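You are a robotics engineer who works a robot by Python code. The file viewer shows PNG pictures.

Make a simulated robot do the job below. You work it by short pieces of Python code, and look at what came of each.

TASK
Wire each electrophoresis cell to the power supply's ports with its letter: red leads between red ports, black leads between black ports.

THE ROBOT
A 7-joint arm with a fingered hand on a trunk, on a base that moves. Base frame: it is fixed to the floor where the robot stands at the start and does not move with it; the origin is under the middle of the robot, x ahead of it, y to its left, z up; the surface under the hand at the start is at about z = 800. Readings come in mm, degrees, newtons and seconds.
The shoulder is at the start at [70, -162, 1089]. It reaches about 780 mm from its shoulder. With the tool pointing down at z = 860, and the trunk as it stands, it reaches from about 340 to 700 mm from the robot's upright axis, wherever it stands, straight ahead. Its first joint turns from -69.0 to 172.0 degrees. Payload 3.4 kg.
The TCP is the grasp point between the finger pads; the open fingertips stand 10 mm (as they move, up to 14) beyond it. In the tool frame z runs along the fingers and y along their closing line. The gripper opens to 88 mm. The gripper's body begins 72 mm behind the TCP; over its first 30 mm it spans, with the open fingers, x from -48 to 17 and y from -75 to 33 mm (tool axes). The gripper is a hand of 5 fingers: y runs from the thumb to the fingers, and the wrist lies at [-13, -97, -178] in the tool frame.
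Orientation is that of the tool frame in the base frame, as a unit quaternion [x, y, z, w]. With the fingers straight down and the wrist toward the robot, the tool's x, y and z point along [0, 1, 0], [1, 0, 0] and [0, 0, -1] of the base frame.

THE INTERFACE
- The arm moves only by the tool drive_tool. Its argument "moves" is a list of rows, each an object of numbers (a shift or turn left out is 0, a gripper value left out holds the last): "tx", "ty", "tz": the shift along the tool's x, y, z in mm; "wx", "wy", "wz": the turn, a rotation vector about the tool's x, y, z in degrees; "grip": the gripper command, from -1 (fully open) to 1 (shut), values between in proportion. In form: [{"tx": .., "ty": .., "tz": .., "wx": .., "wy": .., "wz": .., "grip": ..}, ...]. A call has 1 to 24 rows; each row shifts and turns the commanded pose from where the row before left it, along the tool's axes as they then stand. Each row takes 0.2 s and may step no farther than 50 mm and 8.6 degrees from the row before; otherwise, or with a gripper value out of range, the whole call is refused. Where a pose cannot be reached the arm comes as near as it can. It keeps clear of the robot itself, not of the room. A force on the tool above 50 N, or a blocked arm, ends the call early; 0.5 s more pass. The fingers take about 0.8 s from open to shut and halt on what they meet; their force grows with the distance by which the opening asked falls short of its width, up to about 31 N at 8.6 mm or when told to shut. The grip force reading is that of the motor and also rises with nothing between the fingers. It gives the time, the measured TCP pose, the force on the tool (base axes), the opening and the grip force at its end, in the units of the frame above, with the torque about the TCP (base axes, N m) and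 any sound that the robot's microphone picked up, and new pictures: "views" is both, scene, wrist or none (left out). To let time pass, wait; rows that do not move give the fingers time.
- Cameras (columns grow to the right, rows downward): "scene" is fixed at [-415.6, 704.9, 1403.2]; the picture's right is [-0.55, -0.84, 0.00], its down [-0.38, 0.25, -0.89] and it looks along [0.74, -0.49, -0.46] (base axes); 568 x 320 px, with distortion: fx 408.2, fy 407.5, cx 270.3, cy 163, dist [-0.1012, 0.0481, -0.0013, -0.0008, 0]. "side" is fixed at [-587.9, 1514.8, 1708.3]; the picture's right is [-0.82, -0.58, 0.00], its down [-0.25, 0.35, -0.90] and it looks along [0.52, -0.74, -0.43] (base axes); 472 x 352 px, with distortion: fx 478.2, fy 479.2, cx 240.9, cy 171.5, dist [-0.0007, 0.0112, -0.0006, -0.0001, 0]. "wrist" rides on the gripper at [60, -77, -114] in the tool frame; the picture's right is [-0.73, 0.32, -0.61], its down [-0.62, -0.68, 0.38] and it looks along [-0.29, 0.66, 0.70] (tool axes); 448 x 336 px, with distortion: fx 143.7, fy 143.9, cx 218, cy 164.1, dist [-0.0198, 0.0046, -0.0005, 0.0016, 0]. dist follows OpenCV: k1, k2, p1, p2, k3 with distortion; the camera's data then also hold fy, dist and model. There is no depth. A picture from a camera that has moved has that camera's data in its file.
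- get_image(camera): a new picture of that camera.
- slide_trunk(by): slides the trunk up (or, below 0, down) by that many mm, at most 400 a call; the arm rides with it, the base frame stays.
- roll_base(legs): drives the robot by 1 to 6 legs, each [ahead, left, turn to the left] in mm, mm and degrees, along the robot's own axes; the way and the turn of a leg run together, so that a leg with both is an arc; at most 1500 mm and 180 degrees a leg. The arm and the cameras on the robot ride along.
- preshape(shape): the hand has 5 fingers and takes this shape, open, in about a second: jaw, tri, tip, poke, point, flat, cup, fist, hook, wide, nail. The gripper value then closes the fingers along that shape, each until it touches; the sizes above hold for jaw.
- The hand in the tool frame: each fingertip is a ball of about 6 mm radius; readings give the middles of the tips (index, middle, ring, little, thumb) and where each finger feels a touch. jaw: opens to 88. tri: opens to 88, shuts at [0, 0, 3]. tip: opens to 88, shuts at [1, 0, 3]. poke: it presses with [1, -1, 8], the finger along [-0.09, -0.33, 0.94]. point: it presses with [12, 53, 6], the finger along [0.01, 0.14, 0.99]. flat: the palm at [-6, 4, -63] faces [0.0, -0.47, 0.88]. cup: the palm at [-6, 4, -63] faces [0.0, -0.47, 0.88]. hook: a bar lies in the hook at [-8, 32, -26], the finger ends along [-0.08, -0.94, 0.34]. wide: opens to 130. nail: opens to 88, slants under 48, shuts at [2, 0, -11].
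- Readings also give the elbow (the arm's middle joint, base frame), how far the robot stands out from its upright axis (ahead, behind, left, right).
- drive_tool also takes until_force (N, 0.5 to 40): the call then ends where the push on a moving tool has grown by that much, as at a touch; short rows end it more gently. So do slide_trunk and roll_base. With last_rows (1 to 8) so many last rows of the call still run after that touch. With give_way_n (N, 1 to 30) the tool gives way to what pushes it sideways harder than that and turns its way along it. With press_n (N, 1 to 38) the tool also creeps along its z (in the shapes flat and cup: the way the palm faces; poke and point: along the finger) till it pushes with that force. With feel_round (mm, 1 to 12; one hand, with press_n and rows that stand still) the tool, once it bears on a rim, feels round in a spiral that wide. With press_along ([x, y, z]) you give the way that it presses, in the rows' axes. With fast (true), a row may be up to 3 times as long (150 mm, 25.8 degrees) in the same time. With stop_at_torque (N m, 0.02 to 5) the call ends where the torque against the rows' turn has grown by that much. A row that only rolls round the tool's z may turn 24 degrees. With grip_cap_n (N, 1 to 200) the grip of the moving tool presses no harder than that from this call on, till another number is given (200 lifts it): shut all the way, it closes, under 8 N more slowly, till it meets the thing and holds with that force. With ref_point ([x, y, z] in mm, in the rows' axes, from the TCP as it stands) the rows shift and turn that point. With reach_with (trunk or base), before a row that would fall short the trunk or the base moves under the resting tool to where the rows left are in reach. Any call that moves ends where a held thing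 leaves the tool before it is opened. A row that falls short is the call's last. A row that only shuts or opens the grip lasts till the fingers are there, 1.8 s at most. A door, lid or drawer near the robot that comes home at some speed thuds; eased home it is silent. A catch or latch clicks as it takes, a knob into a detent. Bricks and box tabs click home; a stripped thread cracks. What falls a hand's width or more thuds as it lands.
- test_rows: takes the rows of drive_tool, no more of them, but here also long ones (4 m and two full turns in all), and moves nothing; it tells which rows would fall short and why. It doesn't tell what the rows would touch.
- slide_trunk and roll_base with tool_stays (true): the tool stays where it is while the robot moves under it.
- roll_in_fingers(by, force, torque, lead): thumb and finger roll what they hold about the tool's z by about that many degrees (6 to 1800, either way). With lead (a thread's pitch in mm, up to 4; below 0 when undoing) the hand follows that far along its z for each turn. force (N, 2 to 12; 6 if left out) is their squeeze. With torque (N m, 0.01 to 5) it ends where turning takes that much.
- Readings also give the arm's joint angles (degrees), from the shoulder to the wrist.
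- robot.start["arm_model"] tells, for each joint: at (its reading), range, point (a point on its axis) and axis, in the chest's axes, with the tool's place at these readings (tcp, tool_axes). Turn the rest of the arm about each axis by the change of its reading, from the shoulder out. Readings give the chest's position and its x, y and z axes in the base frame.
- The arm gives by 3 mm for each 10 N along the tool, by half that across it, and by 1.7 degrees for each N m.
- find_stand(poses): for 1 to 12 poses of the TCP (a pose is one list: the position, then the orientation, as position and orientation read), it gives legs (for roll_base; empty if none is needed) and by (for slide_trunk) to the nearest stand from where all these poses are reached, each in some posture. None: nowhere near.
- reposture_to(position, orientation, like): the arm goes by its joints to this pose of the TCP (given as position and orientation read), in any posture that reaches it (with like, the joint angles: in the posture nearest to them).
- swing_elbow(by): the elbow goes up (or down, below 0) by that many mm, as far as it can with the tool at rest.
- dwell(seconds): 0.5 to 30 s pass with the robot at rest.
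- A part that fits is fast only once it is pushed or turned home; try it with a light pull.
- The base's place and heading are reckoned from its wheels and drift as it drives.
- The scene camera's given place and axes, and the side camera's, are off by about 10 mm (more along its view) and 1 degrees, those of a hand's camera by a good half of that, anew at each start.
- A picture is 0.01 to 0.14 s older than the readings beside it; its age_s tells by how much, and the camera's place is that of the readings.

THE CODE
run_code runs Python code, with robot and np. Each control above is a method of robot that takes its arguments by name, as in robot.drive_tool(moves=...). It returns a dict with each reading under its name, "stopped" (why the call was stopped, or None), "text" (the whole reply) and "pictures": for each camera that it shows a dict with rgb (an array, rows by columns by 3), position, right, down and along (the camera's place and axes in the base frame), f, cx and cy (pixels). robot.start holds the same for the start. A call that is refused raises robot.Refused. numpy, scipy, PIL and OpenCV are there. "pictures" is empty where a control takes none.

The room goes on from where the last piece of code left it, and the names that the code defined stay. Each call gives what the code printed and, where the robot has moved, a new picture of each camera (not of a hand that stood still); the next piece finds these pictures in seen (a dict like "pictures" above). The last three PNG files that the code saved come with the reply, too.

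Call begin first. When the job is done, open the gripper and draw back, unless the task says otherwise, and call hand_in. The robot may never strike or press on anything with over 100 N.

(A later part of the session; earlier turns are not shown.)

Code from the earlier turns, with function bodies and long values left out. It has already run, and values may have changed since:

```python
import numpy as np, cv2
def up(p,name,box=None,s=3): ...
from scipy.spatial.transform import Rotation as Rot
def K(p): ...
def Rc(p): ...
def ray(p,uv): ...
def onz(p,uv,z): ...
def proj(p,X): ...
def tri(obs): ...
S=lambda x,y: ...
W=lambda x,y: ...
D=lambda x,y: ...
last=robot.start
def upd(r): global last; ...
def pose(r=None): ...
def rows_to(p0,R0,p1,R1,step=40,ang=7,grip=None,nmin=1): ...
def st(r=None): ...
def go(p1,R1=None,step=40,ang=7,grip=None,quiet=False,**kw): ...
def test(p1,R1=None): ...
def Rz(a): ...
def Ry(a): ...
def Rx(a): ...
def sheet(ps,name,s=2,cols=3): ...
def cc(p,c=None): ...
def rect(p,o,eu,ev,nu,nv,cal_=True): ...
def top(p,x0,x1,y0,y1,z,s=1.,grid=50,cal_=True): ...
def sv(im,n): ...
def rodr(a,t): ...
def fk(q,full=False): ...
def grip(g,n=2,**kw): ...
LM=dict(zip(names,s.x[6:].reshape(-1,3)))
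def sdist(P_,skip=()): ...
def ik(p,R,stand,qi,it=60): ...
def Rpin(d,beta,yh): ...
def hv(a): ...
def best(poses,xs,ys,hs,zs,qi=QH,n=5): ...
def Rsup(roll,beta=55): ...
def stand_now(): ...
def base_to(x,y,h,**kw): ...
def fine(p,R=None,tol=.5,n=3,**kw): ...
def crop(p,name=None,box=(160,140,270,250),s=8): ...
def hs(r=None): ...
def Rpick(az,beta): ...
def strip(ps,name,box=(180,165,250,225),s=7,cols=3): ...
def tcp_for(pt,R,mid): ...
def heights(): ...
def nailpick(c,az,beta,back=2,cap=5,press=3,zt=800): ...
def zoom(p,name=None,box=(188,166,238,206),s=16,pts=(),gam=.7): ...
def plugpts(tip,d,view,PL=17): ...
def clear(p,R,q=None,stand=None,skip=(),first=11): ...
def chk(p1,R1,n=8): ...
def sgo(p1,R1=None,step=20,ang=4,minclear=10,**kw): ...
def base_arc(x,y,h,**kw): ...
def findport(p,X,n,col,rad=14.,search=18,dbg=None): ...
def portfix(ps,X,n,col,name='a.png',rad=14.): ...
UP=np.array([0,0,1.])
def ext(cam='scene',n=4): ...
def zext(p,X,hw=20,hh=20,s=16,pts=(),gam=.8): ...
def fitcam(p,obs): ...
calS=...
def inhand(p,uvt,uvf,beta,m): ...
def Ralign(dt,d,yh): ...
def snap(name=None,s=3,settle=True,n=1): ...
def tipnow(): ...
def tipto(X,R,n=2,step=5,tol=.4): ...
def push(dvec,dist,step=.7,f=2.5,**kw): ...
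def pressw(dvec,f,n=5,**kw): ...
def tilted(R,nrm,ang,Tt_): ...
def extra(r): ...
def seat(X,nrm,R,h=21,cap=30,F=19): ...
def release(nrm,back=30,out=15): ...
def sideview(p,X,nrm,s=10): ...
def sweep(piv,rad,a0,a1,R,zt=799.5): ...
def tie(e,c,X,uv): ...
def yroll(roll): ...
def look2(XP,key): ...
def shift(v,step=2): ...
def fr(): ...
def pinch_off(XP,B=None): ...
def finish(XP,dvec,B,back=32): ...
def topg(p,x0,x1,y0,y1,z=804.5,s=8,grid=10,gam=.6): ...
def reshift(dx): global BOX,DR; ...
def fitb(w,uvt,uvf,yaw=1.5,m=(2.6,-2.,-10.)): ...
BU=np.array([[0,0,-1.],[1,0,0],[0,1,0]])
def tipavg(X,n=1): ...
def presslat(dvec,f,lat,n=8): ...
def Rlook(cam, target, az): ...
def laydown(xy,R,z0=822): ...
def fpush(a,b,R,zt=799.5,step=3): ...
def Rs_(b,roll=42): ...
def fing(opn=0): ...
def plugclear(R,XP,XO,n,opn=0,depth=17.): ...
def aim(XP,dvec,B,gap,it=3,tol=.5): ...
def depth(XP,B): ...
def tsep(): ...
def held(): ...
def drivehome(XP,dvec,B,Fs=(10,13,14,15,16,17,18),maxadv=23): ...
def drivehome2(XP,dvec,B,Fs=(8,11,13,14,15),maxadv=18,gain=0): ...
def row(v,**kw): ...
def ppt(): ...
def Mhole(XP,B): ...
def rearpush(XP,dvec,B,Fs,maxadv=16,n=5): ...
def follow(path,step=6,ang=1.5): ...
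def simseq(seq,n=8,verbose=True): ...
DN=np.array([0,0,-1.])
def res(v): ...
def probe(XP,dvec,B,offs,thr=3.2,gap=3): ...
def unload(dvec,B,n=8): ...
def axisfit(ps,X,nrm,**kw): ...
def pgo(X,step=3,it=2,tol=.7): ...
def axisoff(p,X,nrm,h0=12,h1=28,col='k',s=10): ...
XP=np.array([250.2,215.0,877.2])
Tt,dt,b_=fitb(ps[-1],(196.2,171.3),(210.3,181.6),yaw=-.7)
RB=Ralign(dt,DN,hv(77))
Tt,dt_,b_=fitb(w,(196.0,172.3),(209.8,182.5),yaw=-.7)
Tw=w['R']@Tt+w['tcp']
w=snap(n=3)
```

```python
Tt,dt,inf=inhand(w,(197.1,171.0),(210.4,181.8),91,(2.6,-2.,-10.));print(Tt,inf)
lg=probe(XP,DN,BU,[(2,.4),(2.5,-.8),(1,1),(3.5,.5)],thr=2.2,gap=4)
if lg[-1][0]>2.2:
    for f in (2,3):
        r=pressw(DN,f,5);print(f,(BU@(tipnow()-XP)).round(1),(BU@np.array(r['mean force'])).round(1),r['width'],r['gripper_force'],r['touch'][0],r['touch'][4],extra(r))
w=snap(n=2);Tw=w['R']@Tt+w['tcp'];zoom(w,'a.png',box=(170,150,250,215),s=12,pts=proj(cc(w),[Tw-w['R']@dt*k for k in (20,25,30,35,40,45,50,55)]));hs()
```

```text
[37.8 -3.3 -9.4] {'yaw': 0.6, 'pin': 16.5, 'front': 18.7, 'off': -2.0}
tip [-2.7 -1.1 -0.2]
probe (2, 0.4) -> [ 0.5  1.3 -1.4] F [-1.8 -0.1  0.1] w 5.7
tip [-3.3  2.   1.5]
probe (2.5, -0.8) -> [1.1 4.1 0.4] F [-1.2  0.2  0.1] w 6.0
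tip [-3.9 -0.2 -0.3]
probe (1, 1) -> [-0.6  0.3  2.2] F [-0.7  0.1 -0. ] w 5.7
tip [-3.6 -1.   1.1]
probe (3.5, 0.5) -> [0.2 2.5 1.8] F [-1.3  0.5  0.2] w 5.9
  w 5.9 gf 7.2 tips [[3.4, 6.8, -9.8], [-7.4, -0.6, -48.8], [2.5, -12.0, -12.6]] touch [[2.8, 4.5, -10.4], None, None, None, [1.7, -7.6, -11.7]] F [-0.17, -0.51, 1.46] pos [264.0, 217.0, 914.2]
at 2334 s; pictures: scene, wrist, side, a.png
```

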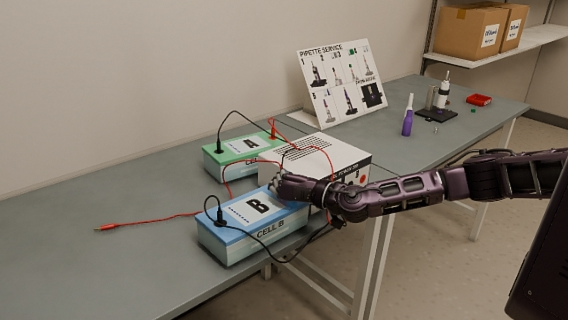

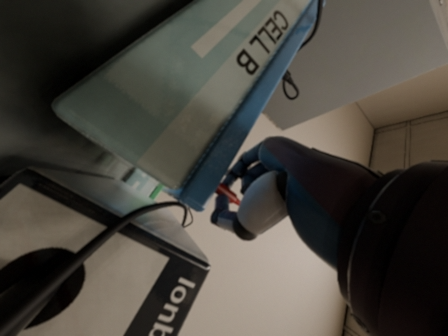

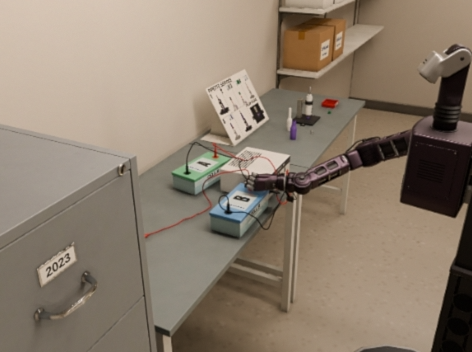

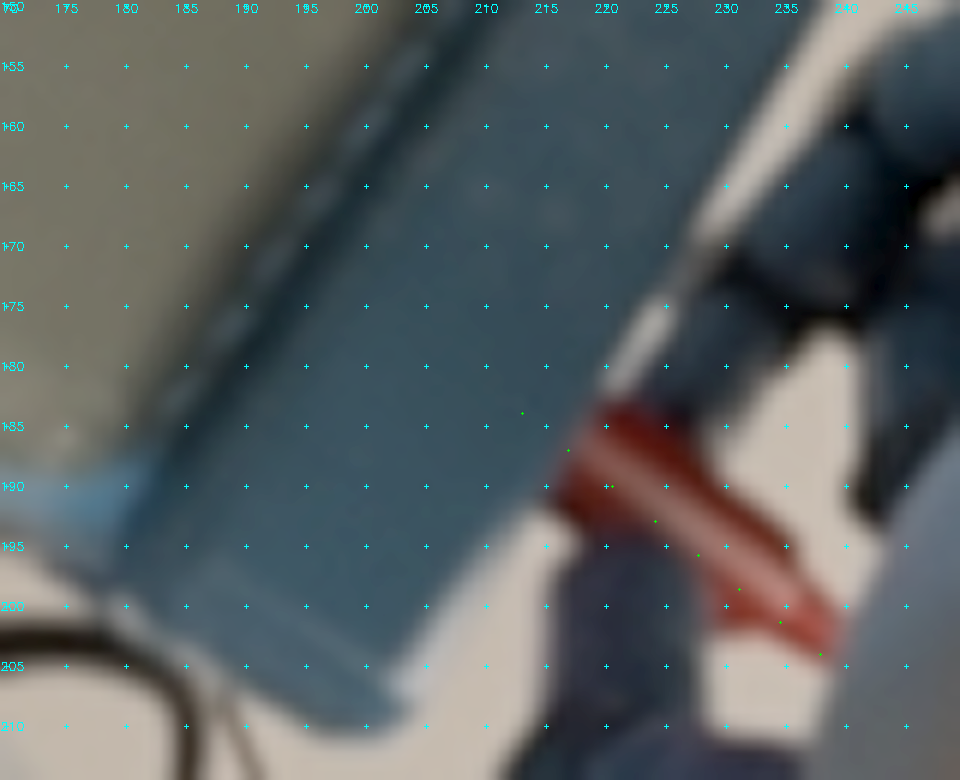

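```python
print('tilt from RB',np.degrees(Rot.from_matrix(pose()[1]@RB.T).as_rotvec()))
shift(UP*8,2)
RB=Ralign(dt,DN,hv(77));go(XP+[2,.4,10]-RB@Tt,RB,step=2,ang=1,quiet=True)
w=snap(n=3);Tw=w['R']@Tt+w['tcp'];zoom(w,'b.png',box=(178,160,248,215),s=14,pts=proj(cc(w),[Tw]))
def probe2(X,dvec,B,tries=4,thr=2.2,gap=2.5,tol=.8):
    for k in range(tries):
        d0=(B@(tipnow()-X))[0]
        if d0>-gap+.7: shift(-np.array(dvec)*(d0+gap+.5),1.5)
        for i in range(5):
            o=B@(tipnow()-X)
            if np.linalg.norm(o[1:])<tol and abs(o[0]+gap)<1.3: break
            shift(B.T@((np.array([-gap,0,0])-o)*[1,.7,.7]),1.5)
        r=push(dvec,11,.6,2);upd(robot.dwell(seconds=.5));d=B@(tipnow()-X);F=(B@np.array(last['mean force'])).round(1)
        if F[0]>-.7 and d[0]<thr: r=push(dvec,8,.6,2);upd(robot.dwell(seconds=.5));d=B@(tipnow()-X);F=(B@np.array(last['mean force'])).round(1)
        print('from',o.round(1),'->',d.round(1),'F',F,'w',last['width'],'thumb',last['fingertips'][4])
        if d[0]>thr: return True
        if not held(): return False
    return False
ok=probe2(XP+[2,.4,0],DN,BU);print(ok)
if ok:
    for f in (2,3):
        r=pressw(DN,f,5);print(f,(BU@(tipnow()-XP)).round(1),(BU@np.array(r['mean force'])).round(1),r['width'],r['gripper_force'],r['touch'][0],r['touch'][4],extra(r))
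w=snap(n=2);Tw=w['R']@Tt+w['tcp'];zoom(w,'a.png',box=(170,150,250,215),s=12,pts=proj(cc(w),[Tw-w['R']@dt*k for k in (20,25,30,35,40,45,50,55)]));hs()
```

```text
tilt from RB [ 0.1  0.3 -0. ]
from [-2.3  0.2  0.1] -> [2.1 0.7 1. ] F [-1.5 -0.1  0.1] w 6.4 thumb [1.9, -12.4, -11.8]
from [-2.4 -0.8 -0.3] -> [0.3 1.6 0.1] F [-1.9 -0.1 -0.3] w 5.5 thumb [0.6, -11.7, -12.3]
from [-2.6  0.4 -0. ] -> [ 5.   0.3 -1.4] F [-1.4 -0.2  0. ] w 5.9 thumb [1.5, -12.4, -11.0]
True
2 [ 4.8  1.5 -0.1] [-1.3 -0.2 -0.5] 5.9 8.7 [2.8, 3.7, -11.3] [2.2, -8.1, -11.1] []
3 [5.1 1.6 0.4] [-2.7 -0.1 -0.2] 5.5 16.0 [3.3, 3.9, -11.7] [2.4, -8.0, -11.8] []
  w 5.4 gf 16.1 tips [[3.9, 7.0, -9.4], [-7.4, -0.6, -48.8], [2.5, -11.0, -12.1]] touch [[3.5, 3.4, -11.3], None, None, None, [1.9, -8.0, -11.4]] F [0.05, -0.04, 2.75] pos [261.4, 216.8, 910.0]
at 2363 s; pictures: scene, wrist, side, b.png, a.png
```

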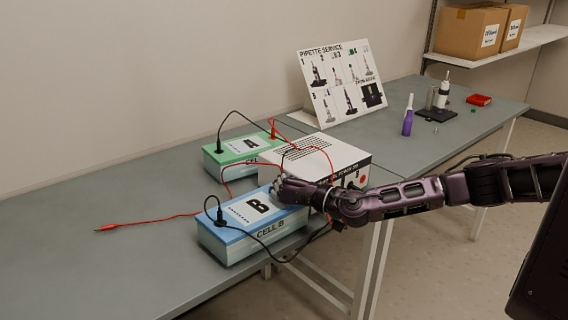

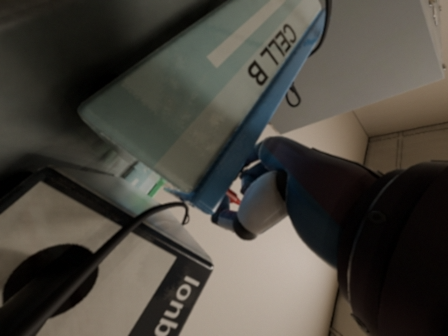

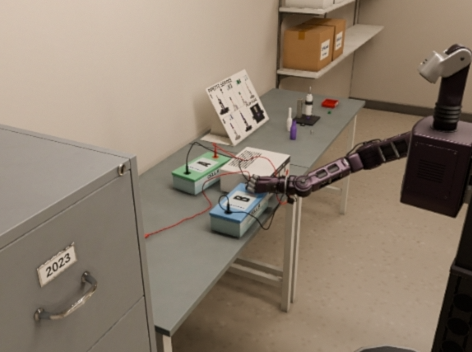

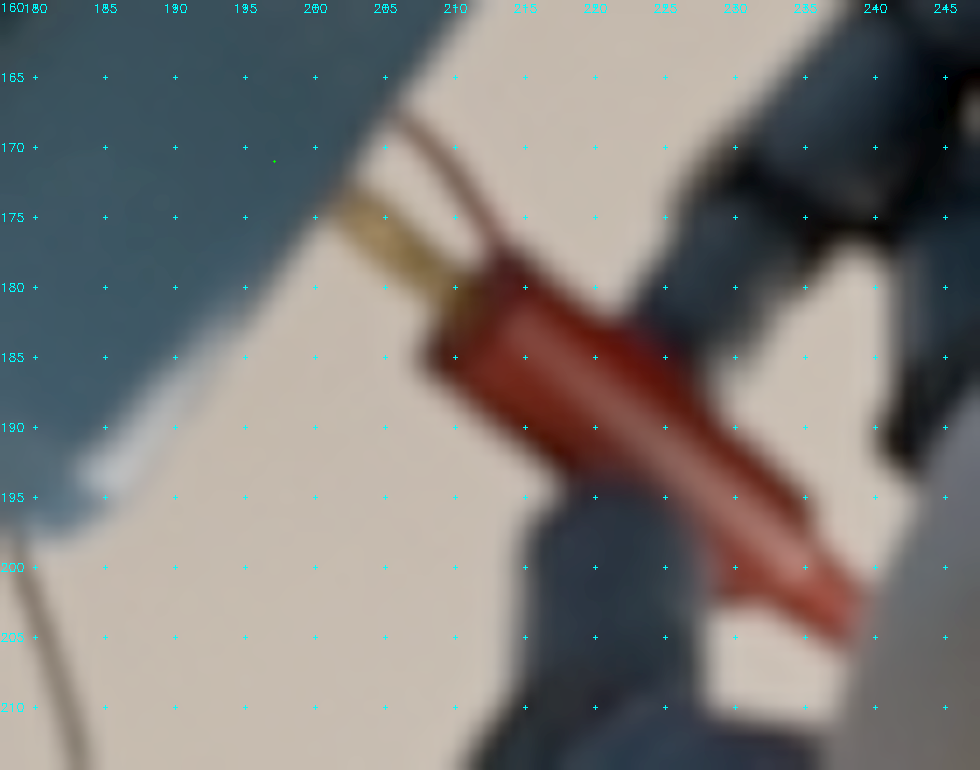

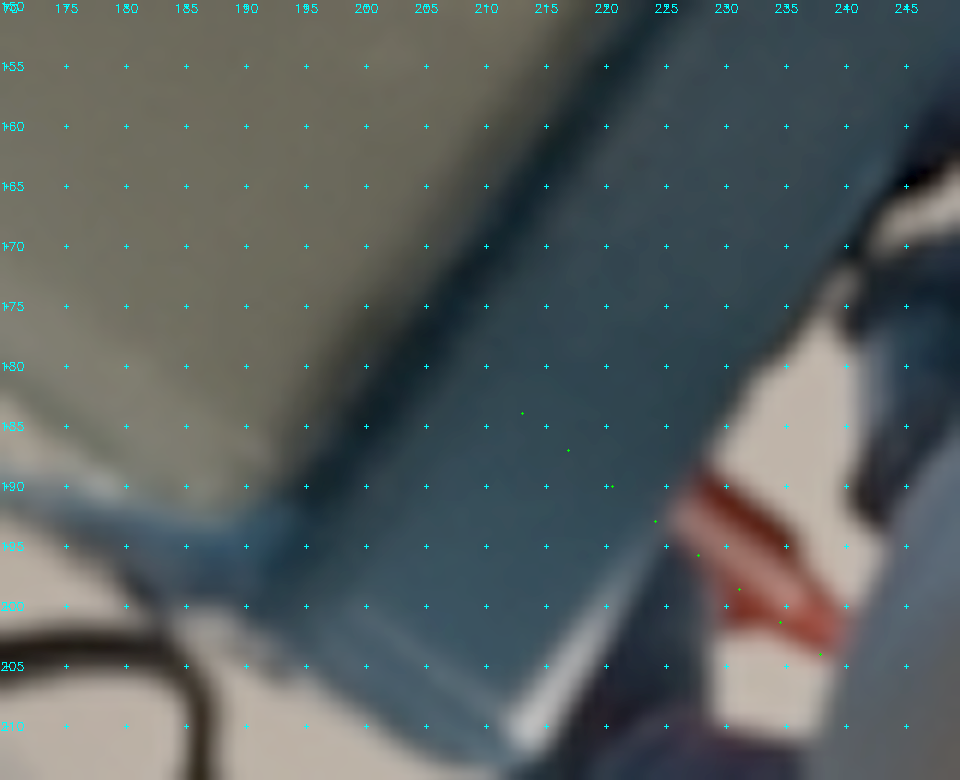

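```python
for f in (6,8,10):
    r=pressw(DN,f,5);Fv=BU@np.array(r['mean force']);o=BU@(tipnow()-XP);print(f,o.round(1),Fv.round(1),r['width'],r['gripper_force'],r['touch'][0],r['touch'][4],extra(r))
    lat=Fv*[0,1,1]
    if np.linalg.norm(lat)>.9: shift(BU.T@(lat*min(.5,1/np.linalg.norm(lat))))
    if not held() or r['width']<4 or o[0]>10: break
unload(DN,BU,6);grip(0.5,4);hs()
p,R=pose();zz=R[:,2]*[1,1,0];zz/=np.linalg.norm(zz)
shift(-zz*35+UP*8,4);shift(UP*25,5);hs()
R=Rpin([0,0,-1],78,hv(77));pv=[]
for p_ in [(225,222,955),(225,190,968),(235,280,975)]:
    sgo(p_,R,step=8,ang=3,until_force=3);pv.append(snap(n=3))
XA=axisfit(pv,XP,UP,col='r',h0=16,h1=32);print(XA)
sv(np.hstack([sideview(p,XA,UP,8) for p in pv]),'a.png')
```

```text
6 [5.6 1.  0.7] [-4.2 -0.1  0. ] 5.2 15.9 [3.2, 4.8, -11.1] [1.7, -7.8, -12.7] []
8 [6.8 1.9 0. ] [-6.8 -0.1 -0.3] 5.2 15.5 [3.0, 4.6, -10.6] [1.8, -8.5, -11.5] []
10 [7.7 0.6 0.2] [-8.6 -0.7 -0.9] 5.2 16.3 [2.4, 3.8, -10.6] [2.2, -7.9, -11.9] []
unloaded [-0.8 -0.4 -0.4] [-27.2  -0.5  -1.5]
  w 22.7 gf 0.1 tips [[1.9, 17.0, -9.8], [-6.4, -2.8, -40.4], [1.4, -17.4, -12.0]] touch None F [-0.09, -0.21, 0.2] pos [259.9, 215.0, 907.6] 
  w 22.7 gf 0.1 tips [[1.9, 17.0, -9.8], [-6.4, -2.8, -40.4], [1.4, -17.4, -12.0]] touch None F [-0.5, -0.1, -0.3] pos [226.9, 222.2, 940.1] 
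at [225.3 221.8 956.2] J [ 64.  28. -89.  93. -20. -41.  12.] clear ((72.2, 'cellB', 14), 40, np.float64(0.0)) w 22.7 gf 0.0
at [224.2 190.6 968.9] J [ 66.  34. -89.  97. -18. -40.  10.] clear ((99.2, 'cellB', 14), 40, np.float64(0.0)) w 22.7 gf 0.0
at [233.9 279.3 973. ] J [ 67.  19. -89.  87. -15. -45.   8.] clear ((99.3, 'cellB', 17), 36, np.float64(0.0)) w 22.7 gf 0.0
  eu [ 0.2 -1.   0. ] off -0.3 w 10.0
  eu [ 0.4 -0.9  0. ] off -0.3 w 9.8
  eu [-0.1 -1.   0. ] off 0.0 w 10.6
  axis shift [-0.7  0.1  0. ] res [ 0.1 -0.  -0.   0. ]
[249.5 215.1 877.2]
at 2387 s; pictures: scene, wrist, side, a.png
```

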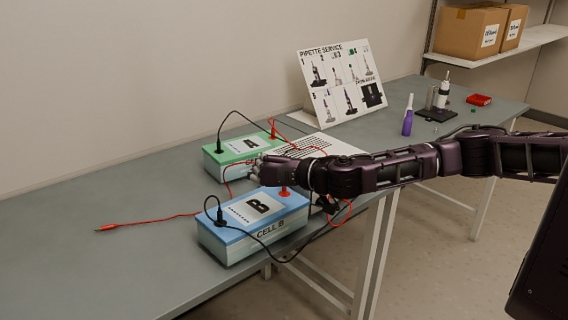

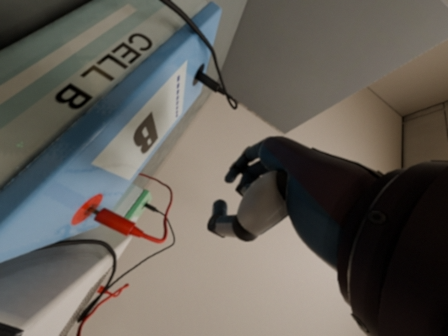

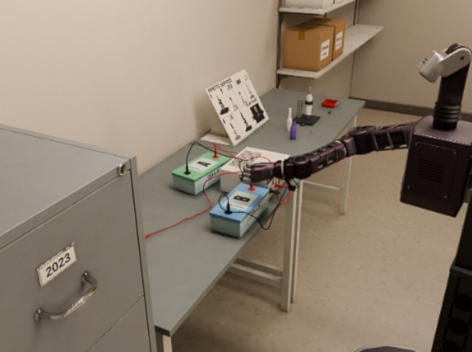

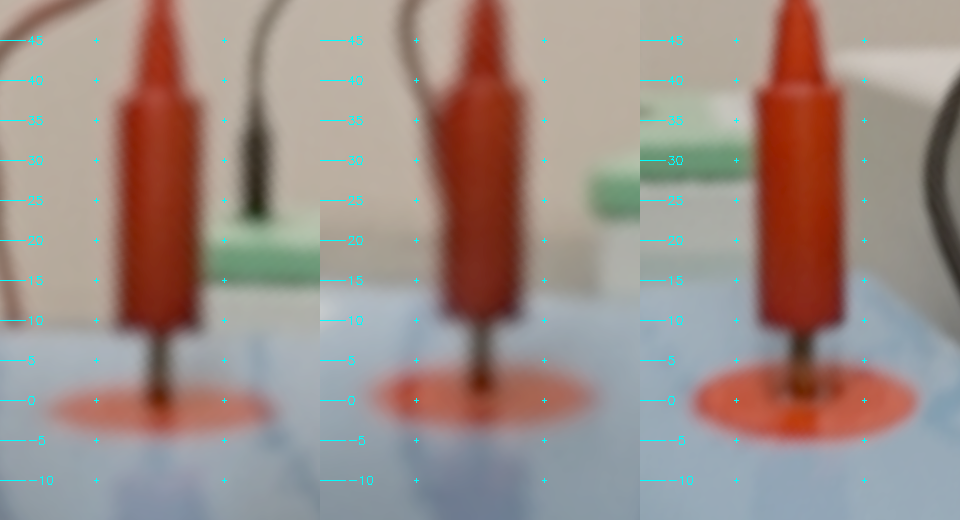

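```python
XP=XA.copy()
sgo((225,215,958),R,step=10)
grip(1,6,grip_cap_n=6);hs()
pgo(XP+UP*65-np.array([25,0,0]),5,0);pgo(XP+UP*64,3);print(BU@(ppt()-XP),last['mean force'])
r=push(DN,14,.7,3);upd(robot.dwell(seconds=.5));print(r['stopped'],BU@(ppt()-XP),last['mean force'])
w=snap(n=2);zoom(w,'b.png',box=(180,150,260,215),s=12,pts=proj(cc(w),[XP+UP*k for k in (20,25,30,35,40,45)]+[ppt()]))
ok=rearpush(XP,DN,BU,(4,7,10,12,13,14,14),maxadv=19);print(ok)
if ok:
    for f in (13,14):
        r=pressw(DN,f,5);print(BU@(ppt()-XP),BU@np.array(r['mean force']),extra(r))
w=snap(n=2);zoom(w,'a.png',box=(180,150,260,215),s=12,pts=proj(cc(w),[XP+UP*k for k in (20,25,30,35,40,45)]+[ppt()]))
```

```text
at [225.6 215.4 958.1] J [ 64.  29. -88.  94. -20. -41.  10.] clear ((100.2, 'cellB', 14), 37, np.float64(0.0)) w 22.7 gf 0.0
  w 0.0 gf 5.5 tips [[4.6, 2.1, -10.5], [-7.7, -2.7, -47.7], [1.8, -6.9, -12.3]] touch None F [-0.16, 0.09, -0.04] pos [225.7, 215.6, 958.0] 
[-64.8  -0.   -0.3] [-0.35, -0.32, -0.09]
stopped in row 20: the force on the tool changed by as much as was asked; the commanded pose now lies on the row's line, as far along as the tool got [-52.2  -1.7  -0.8] [-0.93, -0.54, 2.54]
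4 pt [-52.2  -2.1  -1.1] F [-3.  -0.7 -0.3] M [-0.   0.  -0.1] touch None [4.6, 2.1, -10.5] []
7 pt [-52.   -2.   -1.4] F [-6.1 -0.5 -0.4] M [-0.  0. -0.] touch None [4.6, 2.1, -10.5] []
10 pt [-51.6  -1.8  -0.7] F [-8.8 -0.5 -0.3] M [-0.   0.  -0.1] touch None [4.6, 2.1, -10.5] []
12 pt [-50.2  -2.3  -0.2] F [-10.5  -0.6  -0.6] M [-0.1  0.  -0. ] touch None [4.6, 2.1, -10.5] []
13 pt [-49.7  -4.2   1.2] F [-12.2  -2.8  -1. ] M [ 0.   0.  -0.1] touch [5.1, 3.6, -6.8] [4.6, 2.1, -10.5] []
14 pt [-49.7  -4.4   1.2] F [-14.   -2.4  -0.6] M [ 0.   0.  -0.1] touch [5.6, 2.7, -7.2] [4.6, 2.1, -10.5] []
14 pt [-48.9  -4.    0.4] F [-13.4  -1.8  -1. ] M [ 0.   0.  -0.1] touch [4.9, 3.4, -7.3] [4.6, 2.1, -10.5] []
False
at 2415 s; pictures: scene, wrist, side, b.png, a.png
```

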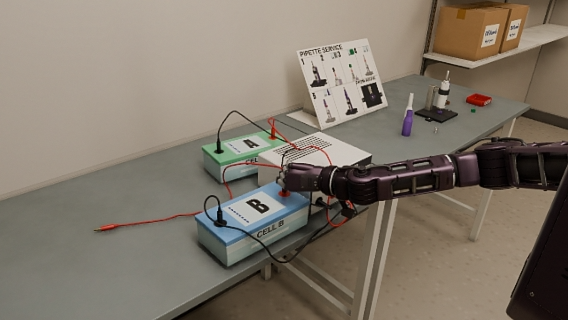

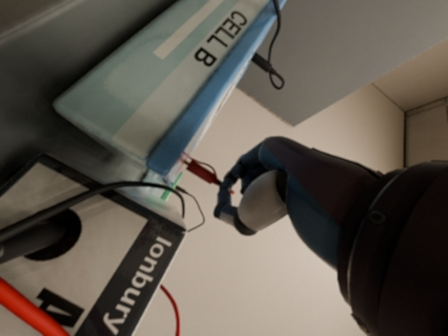

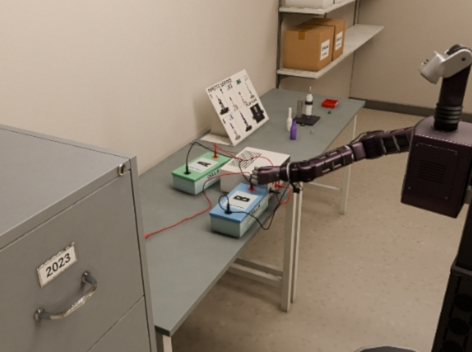

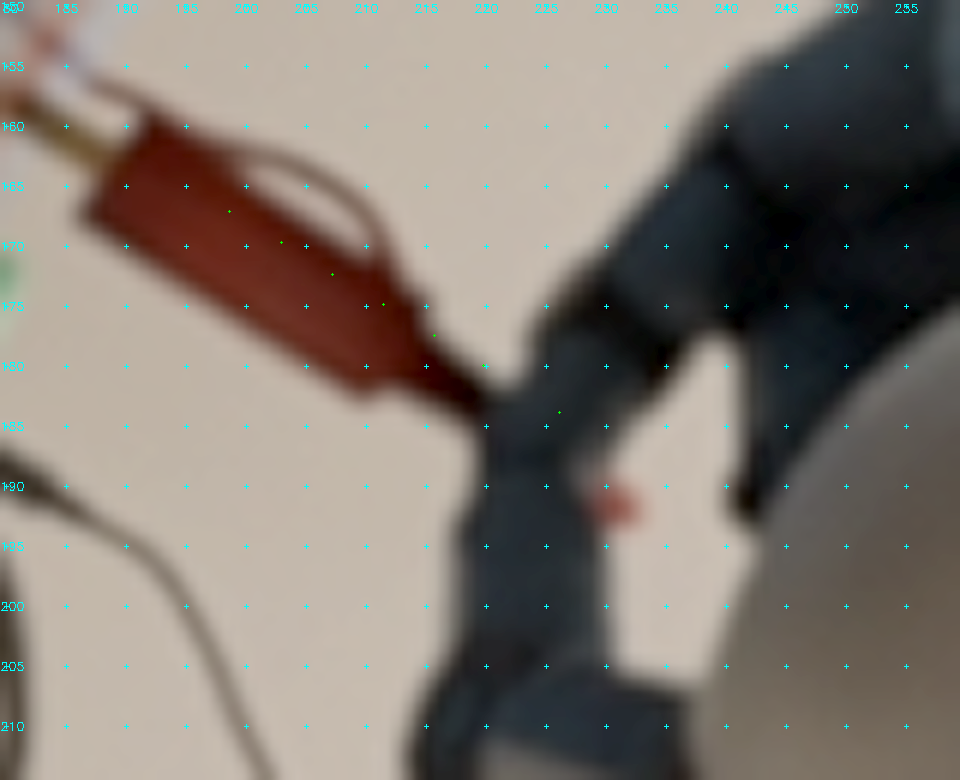

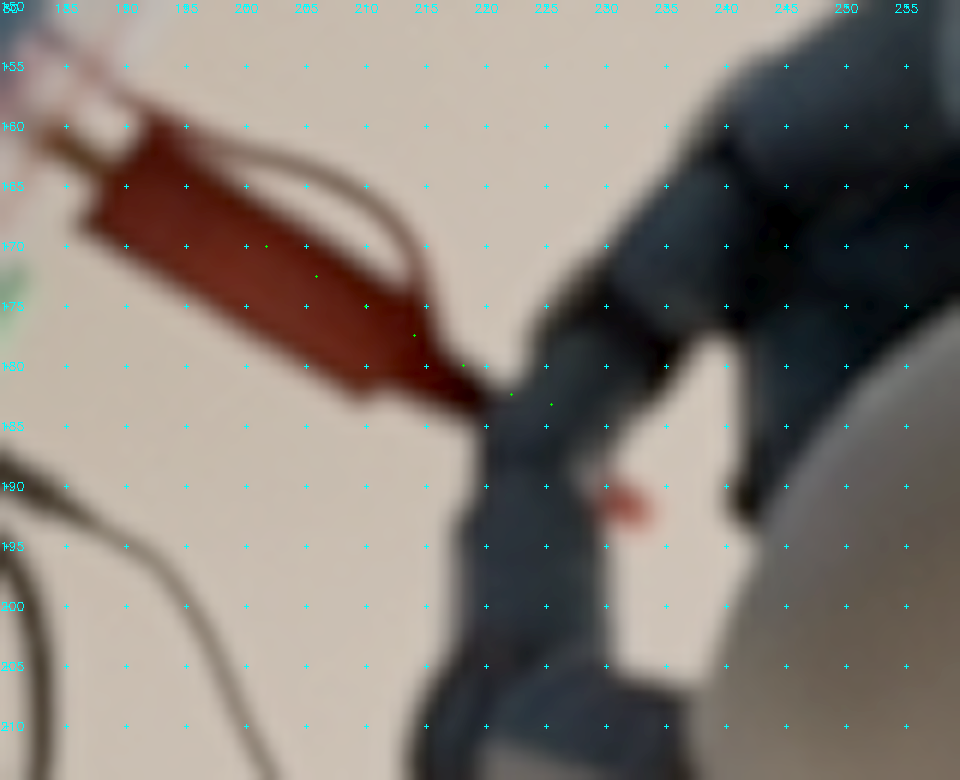

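```python
shift(UP*10,2);upd(robot.dwell(seconds=.5));print(BU@(ppt()-XP),last['mean force'])
pgo(XP+UP*56+[1,0,0],2,it=3);print(BU@(ppt()-XP),last['mean force'])
r=push(DN,10,.7,3);upd(robot.dwell(seconds=.5));print(r['stopped'],BU@(ppt()-XP),last['mean force'])
ok=rearpush(XP,DN,BU,(4,7,10,12,13,14),maxadv=12);print(ok)
if ok:
    for f in (13,14):
        r=pressw(DN,f,5);print(BU@(ppt()-XP),BU@np.array(r['mean force']),extra(r))
w=snap(n=2);zoom(w,'a.png',box=(180,150,260,215),s=12,pts=proj(cc(w),[XP+UP*k for k in (20,25,30,35,40,45)]+[ppt()]))
```

```text
[-52.6  -3.7  -1.2] [-0.43, -0.06, -0.99]
[-55.9   1.6   0.1] [-1.61, -0.15, -0.28]
stopped in row 6: the force on the tool changed by as much as was asked; the commanded pose now lies on the row's line, as far along as the tool got [-55.1   1.6  -0.2] [-0.48, -0.31, 2.52]
4 pt [-54.6   1.3  -0.6] F [-3.  -0.4  0. ] M [-0. -0. -0.] touch None [4.6, 2.1, -10.5] []
7 pt [-50.3   1.   -0.4] F [-4.8 -0.1  0.4] M [ 0. -0.  0.] touch None [4.6, 2.1, -10.5] []
10 pt [-49.6   1.4  -1.8] F [-7.6 -0.   0.1] M [-0.  0. -0.] touch None [4.6, 2.1, -10.5] []
12 pt [-47.8   1.2  -0.6] F [-10.2  -0.3   0.1] M [ 0.1  0.  -0.1] touch None [4.6, 2.1, -10.5] []
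13 pt [-44.1   0.1  -1.1] F [-9.6  0.   0.3] M [ 0. -0. -0.] touch None [4.6, 2.1, -10.5] ['heard: snap']
True
[-43.8  -0.1  -0.9] [-12.   -0.2  -0.1] []
[-44.7   1.2  -1.2] [-13.9  -0.6   0.1] []
at 2431 s; pictures: scene, wrist, side, a.png
```

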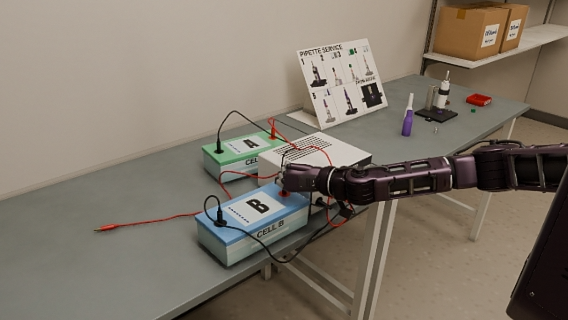

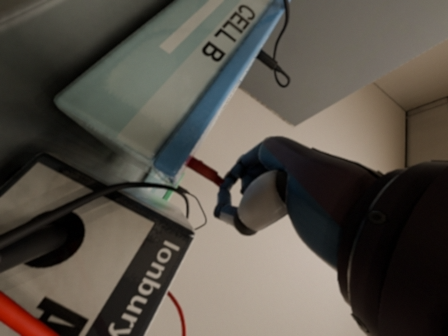

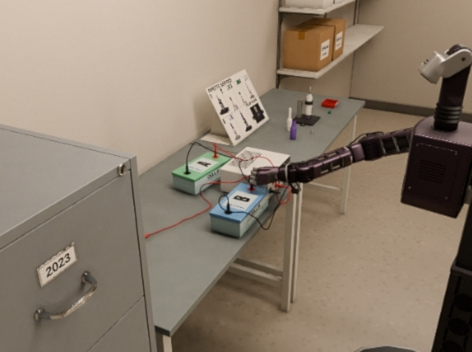

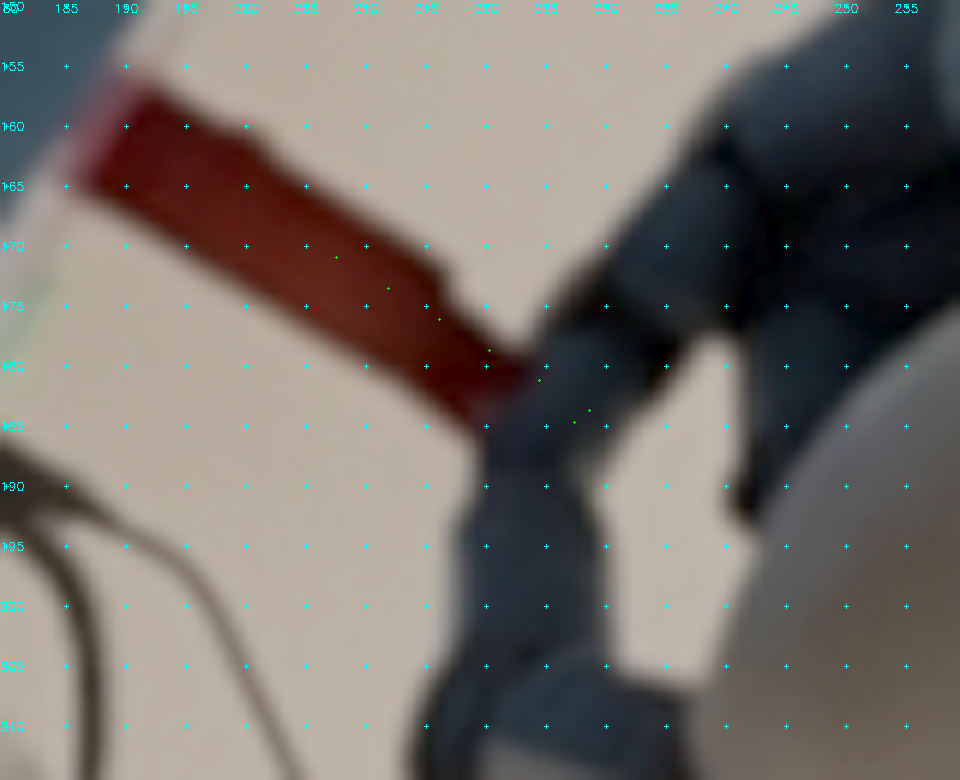

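```python
shift(UP*14,3);shift([-35,5,0],5);w=snap(n=3)
shift([0,40,30],6);wb=snap(n=3);sv(np.hstack([sideview(w,XP,UP),sideview(wb,XP,UP)]),'a.png')
LM['Br2']=XP.copy();grip(0.5,3)
sgo((220,270,1070),pose()[1],step=15)
e=ext(n=6);qs=tie(e,calS,LM['Bb2'],(219.8,222.7));sv(top(qs,150,650,200,750,804,2),'b.png');up(e,'c.png',(80,90,400,280),4)
```

```text
at [ 218.8  270.1 1069.7] J [ 78.  23. -86. 100.   1. -53.  -1.] clear ((111.0, 'cellB', 17), 28, np.float64(0.0)) w 21.5 gf 0.0
at 2441 s; pictures: scene, wrist, side, a.png, b.png, c.png
```

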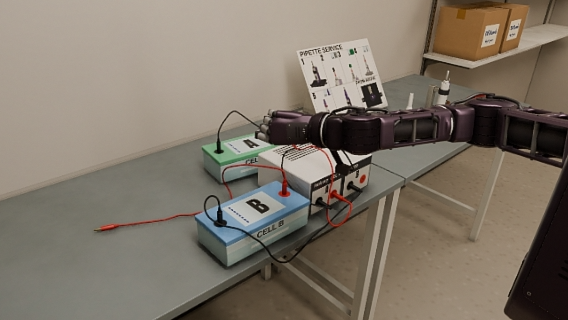

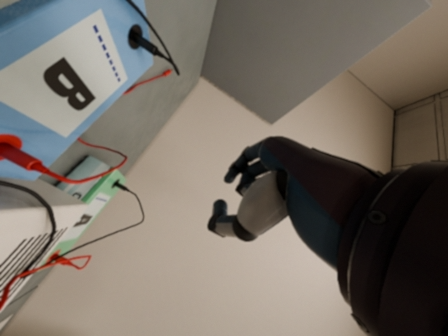

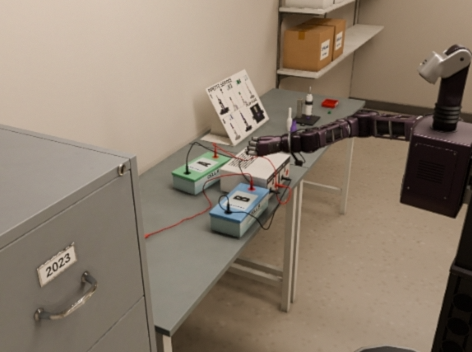

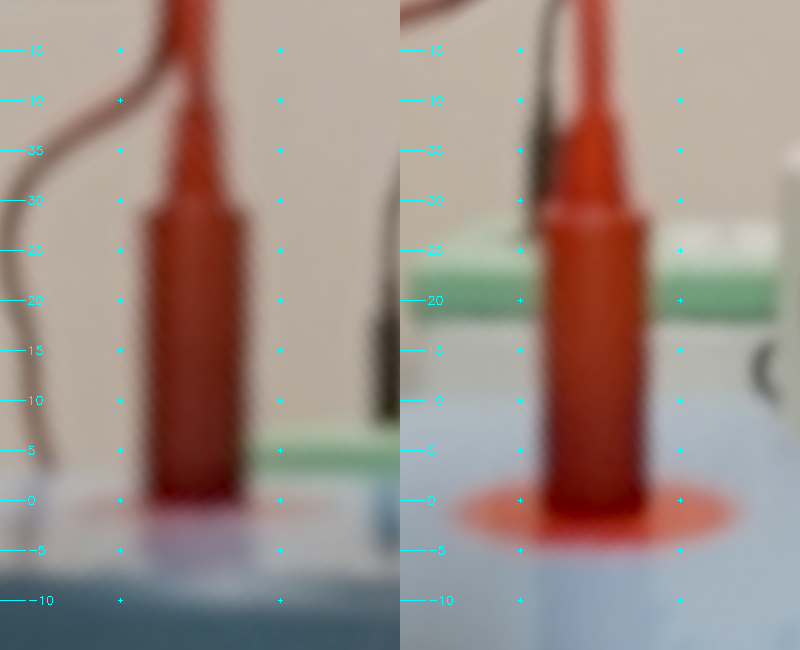

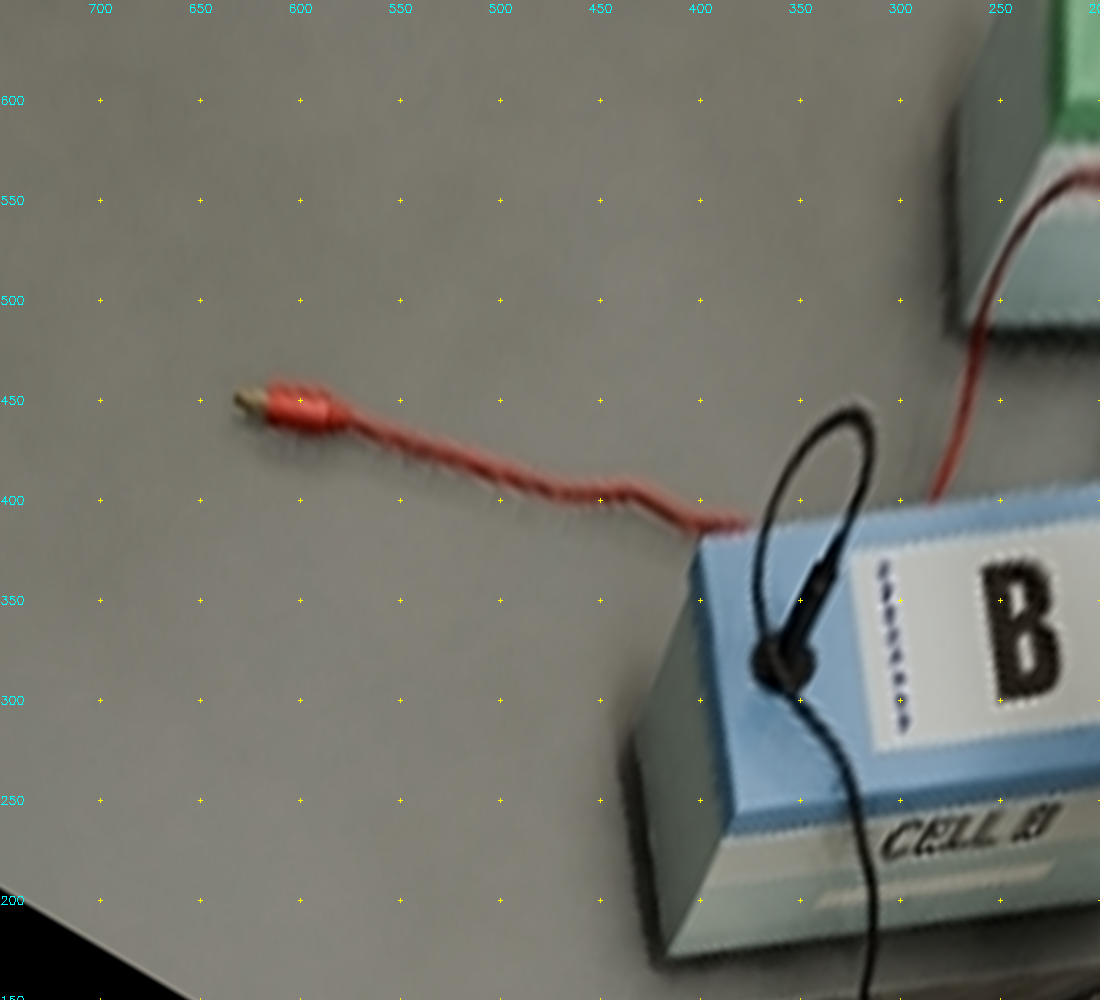

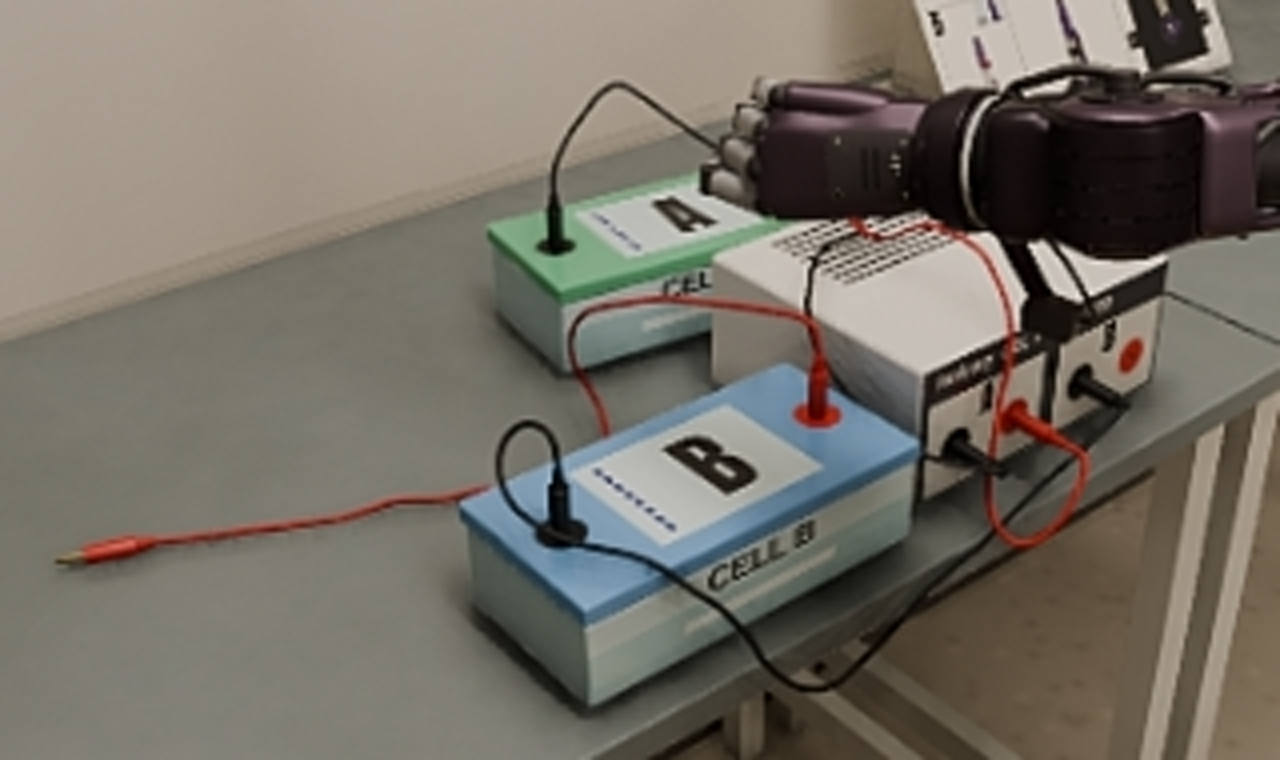

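```python
R=pose()[1]
upd(robot.slide_trunk(by=50));z_=stand_now()[3];print(z_,pose()[0])
R45=Rpin(hv(150)+[0,0,-1],78,hv(60))
simseq([((380,560,1120),R,(-253,513,0,z_)),((410,590,1080),R45,(-253,513,0,z_)),((410,590,1080),R45,(-200,520,15,z_)),((446,595,950),Rpick(85,78),(-200,520,15,z_)),((446,601,797),Rpick(85,78),(-200,520,15,z_))])
base_arc(-253,513,0)
sgo((410,590,1080),R45,step=20,ang=5)
base_arc(-200,520,15,tool_stays=True)
sgo((446,595,950),Rpick(85,78),step=20,ang=5);print(last['elbow'])
sgo((450,596,850),Rpick(85,78),step=15);print(last['elbow'])
w=snap(n=3);sv(topg(w,390,510,540,670,z=805.5),'a.png')
```

```text
1232.9 [ 219.5  270.6 1117.6]
[ 380.  560. 1120.] [-253.   513.     0.  1232.9] err 0.0 margin 28 dq 1 [ 77.  23. -86. 101.   1. -53.  -1.] (179.5, 'cellB', 17)
[ 410.  590. 1080.] [-253.   513.     0.  1232.9] err 0.0 margin 24 dq 7 [ 88.   7. -85.  66.  55. -55.  -4.] (203.8, 'cellB', 17)
[ 410.  590. 1080.] [-200.   520.    15.  1232.9] err 0.0 margin 21 dq 5 [  97.   36. -100.  100.   51.  -60.   22.] (281.8, 'cellB', 17)
[446. 595. 950.] [-200.   520.    15.  1232.9] err 0.0 margin 21 dq 10 [ 81.  28. -98.  77.  48. -57.  89.] (213.4, 'cellB', 15)
[446. 601. 797.] [-200.   520.    15.  1232.9] err 0.0 margin 26 dq 5 [  65.   16. -102.   50.   39.  -39.   92.] (62.8, 'table', 14)
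base [-262.3, 521.7, 0.2] None tcp [374.8, 568.4, 1118.6] w 21.5
at [ 408.8  588.8 1080.1] J [ 83.   8. -76.  66.  51. -59.  -9.] clear ((205.5, 'cellB', 17), 26, np.float64(0.0)) w 21.5 gf 0.0
base [-198.1, 519.6, 15.1] None tcp [410.1, 591.3, 1080.8] w 21.5
at [444.7 594.8 950. ] J [ 63.  27. -66.  79.  33. -71.  74.] clear ((209.0, 'cellB', 20), 11, np.float64(0.0)) w 21.5 gf 0.0
[194.8, 341.2, 1110.7]
at [452.  596.4 849.9] J [ 56.  21. -69.  64.  27. -56.  75.] clear ((115.8, 'table', 14), 13, np.float64(0.0)) w 21.5 gf 0.1
[179.7, 362.5, 1071.3]
at 2456 s; pictures: scene, wrist, side, a.png
```

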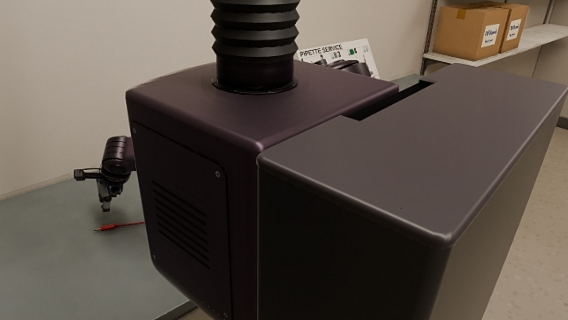

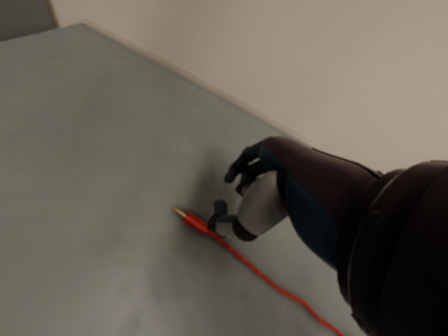

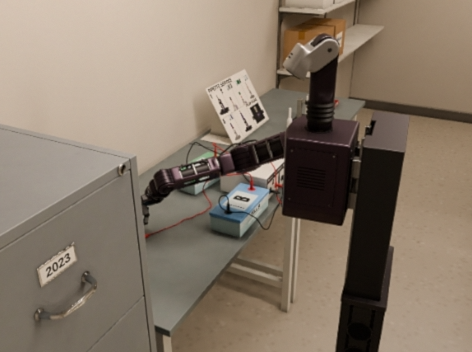

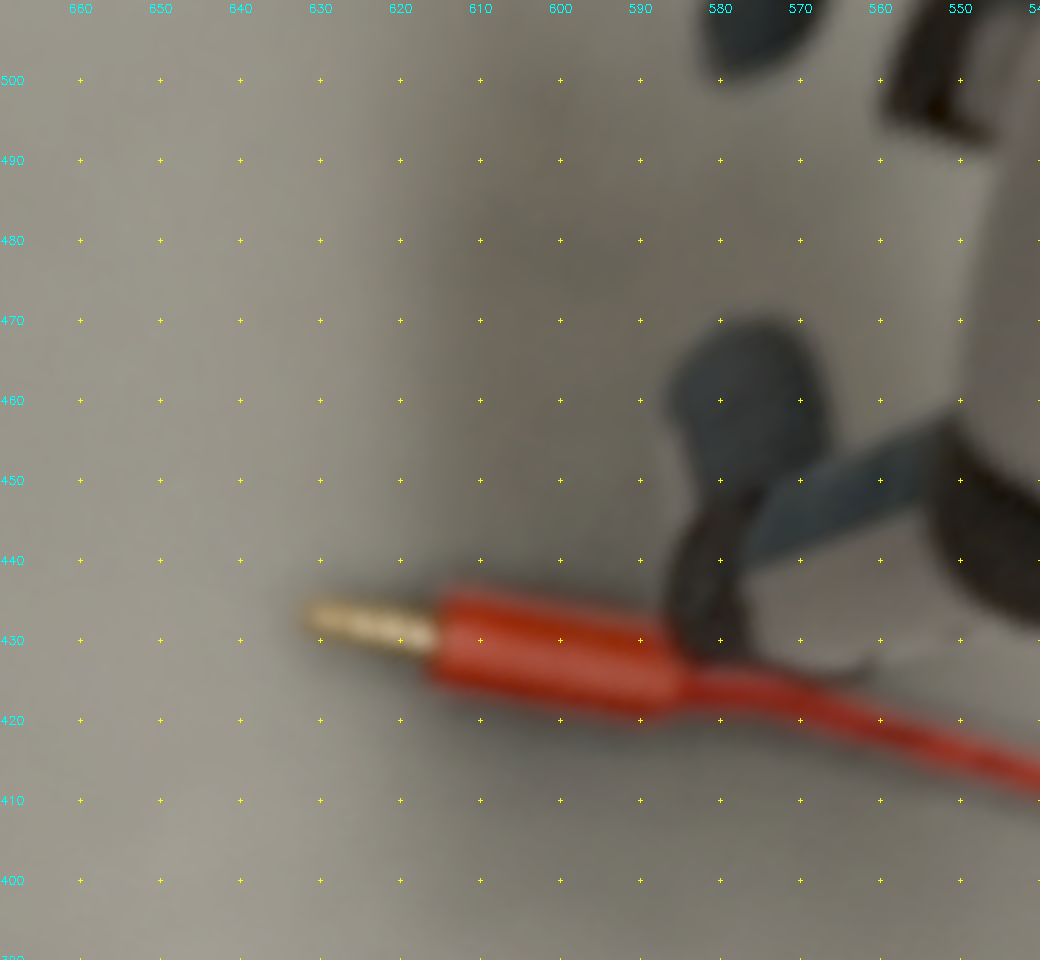

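```python
upd(robot.slide_trunk(by=40,tool_stays=True));upd(robot.swing_elbow(by=60));print(last['elbow'],last['joint angles'],test([428,600,793],Rpick(81.2,78))[:60])
sgo((433,597,850),Rpick(81.2,78),step=10)
w=snap(n=3);sv(topg(w,370,490,540,670,z=805.5),'b.png')
nailpick((428.1,600.4),81.2,78,back=2,zt=799.5)
assert held()
shift([0,0,3],1);hs()
for c_ in (8,12,16): grip(1,3,grip_cap_n=c_);hs()
shift([0,0,20],4);hs();shift([0,0,40],6);hs()
w=snap(n=3);zoom(w,'a.png',box=(178,160,248,215),s=14)
```

```text
[201.2, 388.5, 1160.0] [70.0, 17.8, -109.5, 54.5, 42.5, -38.2, 96.3] every row is in reach
fingertips at the last pose, as now be
at [432.6 595.7 850. ] J [  69.   20. -108.   62.   36.  -46.  105.] clear ((115.8, 'table', 14), 35, np.float64(0.0)) w 21.5 gf 0.1
approach err [0.4 0.5 1. ]
pos [427.9 597.4 795.7] F [ 0.5  0.2 -0.8] w 22.5 gf 0.1 J [  62.   13. -107.   48.   34.  -38.  104.] stop stopped in row 18: the force on the tool changed by as much as was asked; the commanded pose now lies on the row's line, as far along as the tool got
   err 9.0 mm 0.4 deg
  w 22.2 gf 0.1 tips [[2.1, 17.5, -11.2], [-8.8, -2.8, -39.3], [0.9, -18.0, -12.5]] touch [[-2.3, 12.8, -5.0], None, None, None, [-1.9, -14.8, -4.2]] F [0.04, -0.05, 2.85] pos [429.0, 596.0, 796.2] 
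[807.6, 832.9, 838.1, 840.8, 808.6]
  w 7.2 gf 5.2 tips [[3.3, 6.5, -10.8], [-7.6, -1.9, -47.2], [2.1, -13.3, -11.7]] touch [[1.9, 5.5, -9.3], None, None, None, [1.0, -8.3, -10.5]] F [-0.33, -0.21, 2.89] pos [427.9, 597.4, 793.8] 
[805.1, 838.5, 840.9, 844.3, 805.7]
  w 7.2 gf 4.9 tips [[3.3, 6.5, -10.8], [-6.4, -1.9, -47.8], [2.1, -13.3, -11.7]] touch [[2.0, 5.9, -8.5], None, None, None, [0.8, -7.7, -10.1]] F [-0.77, -0.67, 4.08] pos [427.9, 597.3, 793.8] 
  w 6.9 gf 3.3 tips [[2.7, 8.8, -10.3], [-6.7, -2.7, -46.5], [2.8, -12.3, -11.5]] touch [[3.4, 3.9, -10.4], None, None, None, [2.6, -8.1, -11.3]] F [0.7, -0.5, 0.2] pos [427.5, 598.4, 795.8] 
  w 6.7 gf 3.8 tips [[2.7, 8.8, -10.3], [-6.8, -2.7, -44.4], [1.9, -12.4, -11.7]] touch [[3.4, 4.5, -10.4], None, None, None, [1.8, -7.3, -11.4]] F [-0.29, -0.02, -0.3] pos [427.6, 598.4, 795.8] 
  w 6.0 gf 5.4 tips [[2.7, 8.8, -10.3], [-6.7, -3.5, -47.9], [1.9, -11.7, -11.8]] touch [[3.5, 4.5, -10.3], None, None, None, [1.6, -7.6, -11.1]] F [-0.07, 0.05, -0.13] pos [427.5, 598.4, 795.8] 
  w 6.3 gf 6.8 tips [[2.7, 8.8, -10.3], [-7.1, -1.7, -48.7], [1.9, -11.7, -11.8]] touch [[2.5, 4.2, -9.9], None, None, None, [1.7, -8.1, -10.8]] F [0.09, 0.01, -0.41] pos [427.6, 598.4, 795.8] 
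  w 6.3 gf 7.2 tips [[2.7, 8.8, -10.3], [-7.1, -1.7, -48.7], [1.9, -11.7, -11.8]] touch [[3.7, 3.5, -10.8], None, None, None, [1.7, -7.5, -11.1]] F [0.2, 1.5, 0.4] pos [428.7, 597.2, 814.8] 
  w 6.3 gf 7.3 tips [[2.7, 8.8, -10.3], [-7.1, -1.7, -48.7], [1.9, -11.7, -11.8]] touch [[3.1, 3.8, -9.6], None, None, None, [2.2, -7.3, -10.7]] F [0.0, 0.3, -0.2] pos [429.6, 597.5, 857.4]
at 2476 s; pictures: scene, wrist, side, b.png, a.png
```

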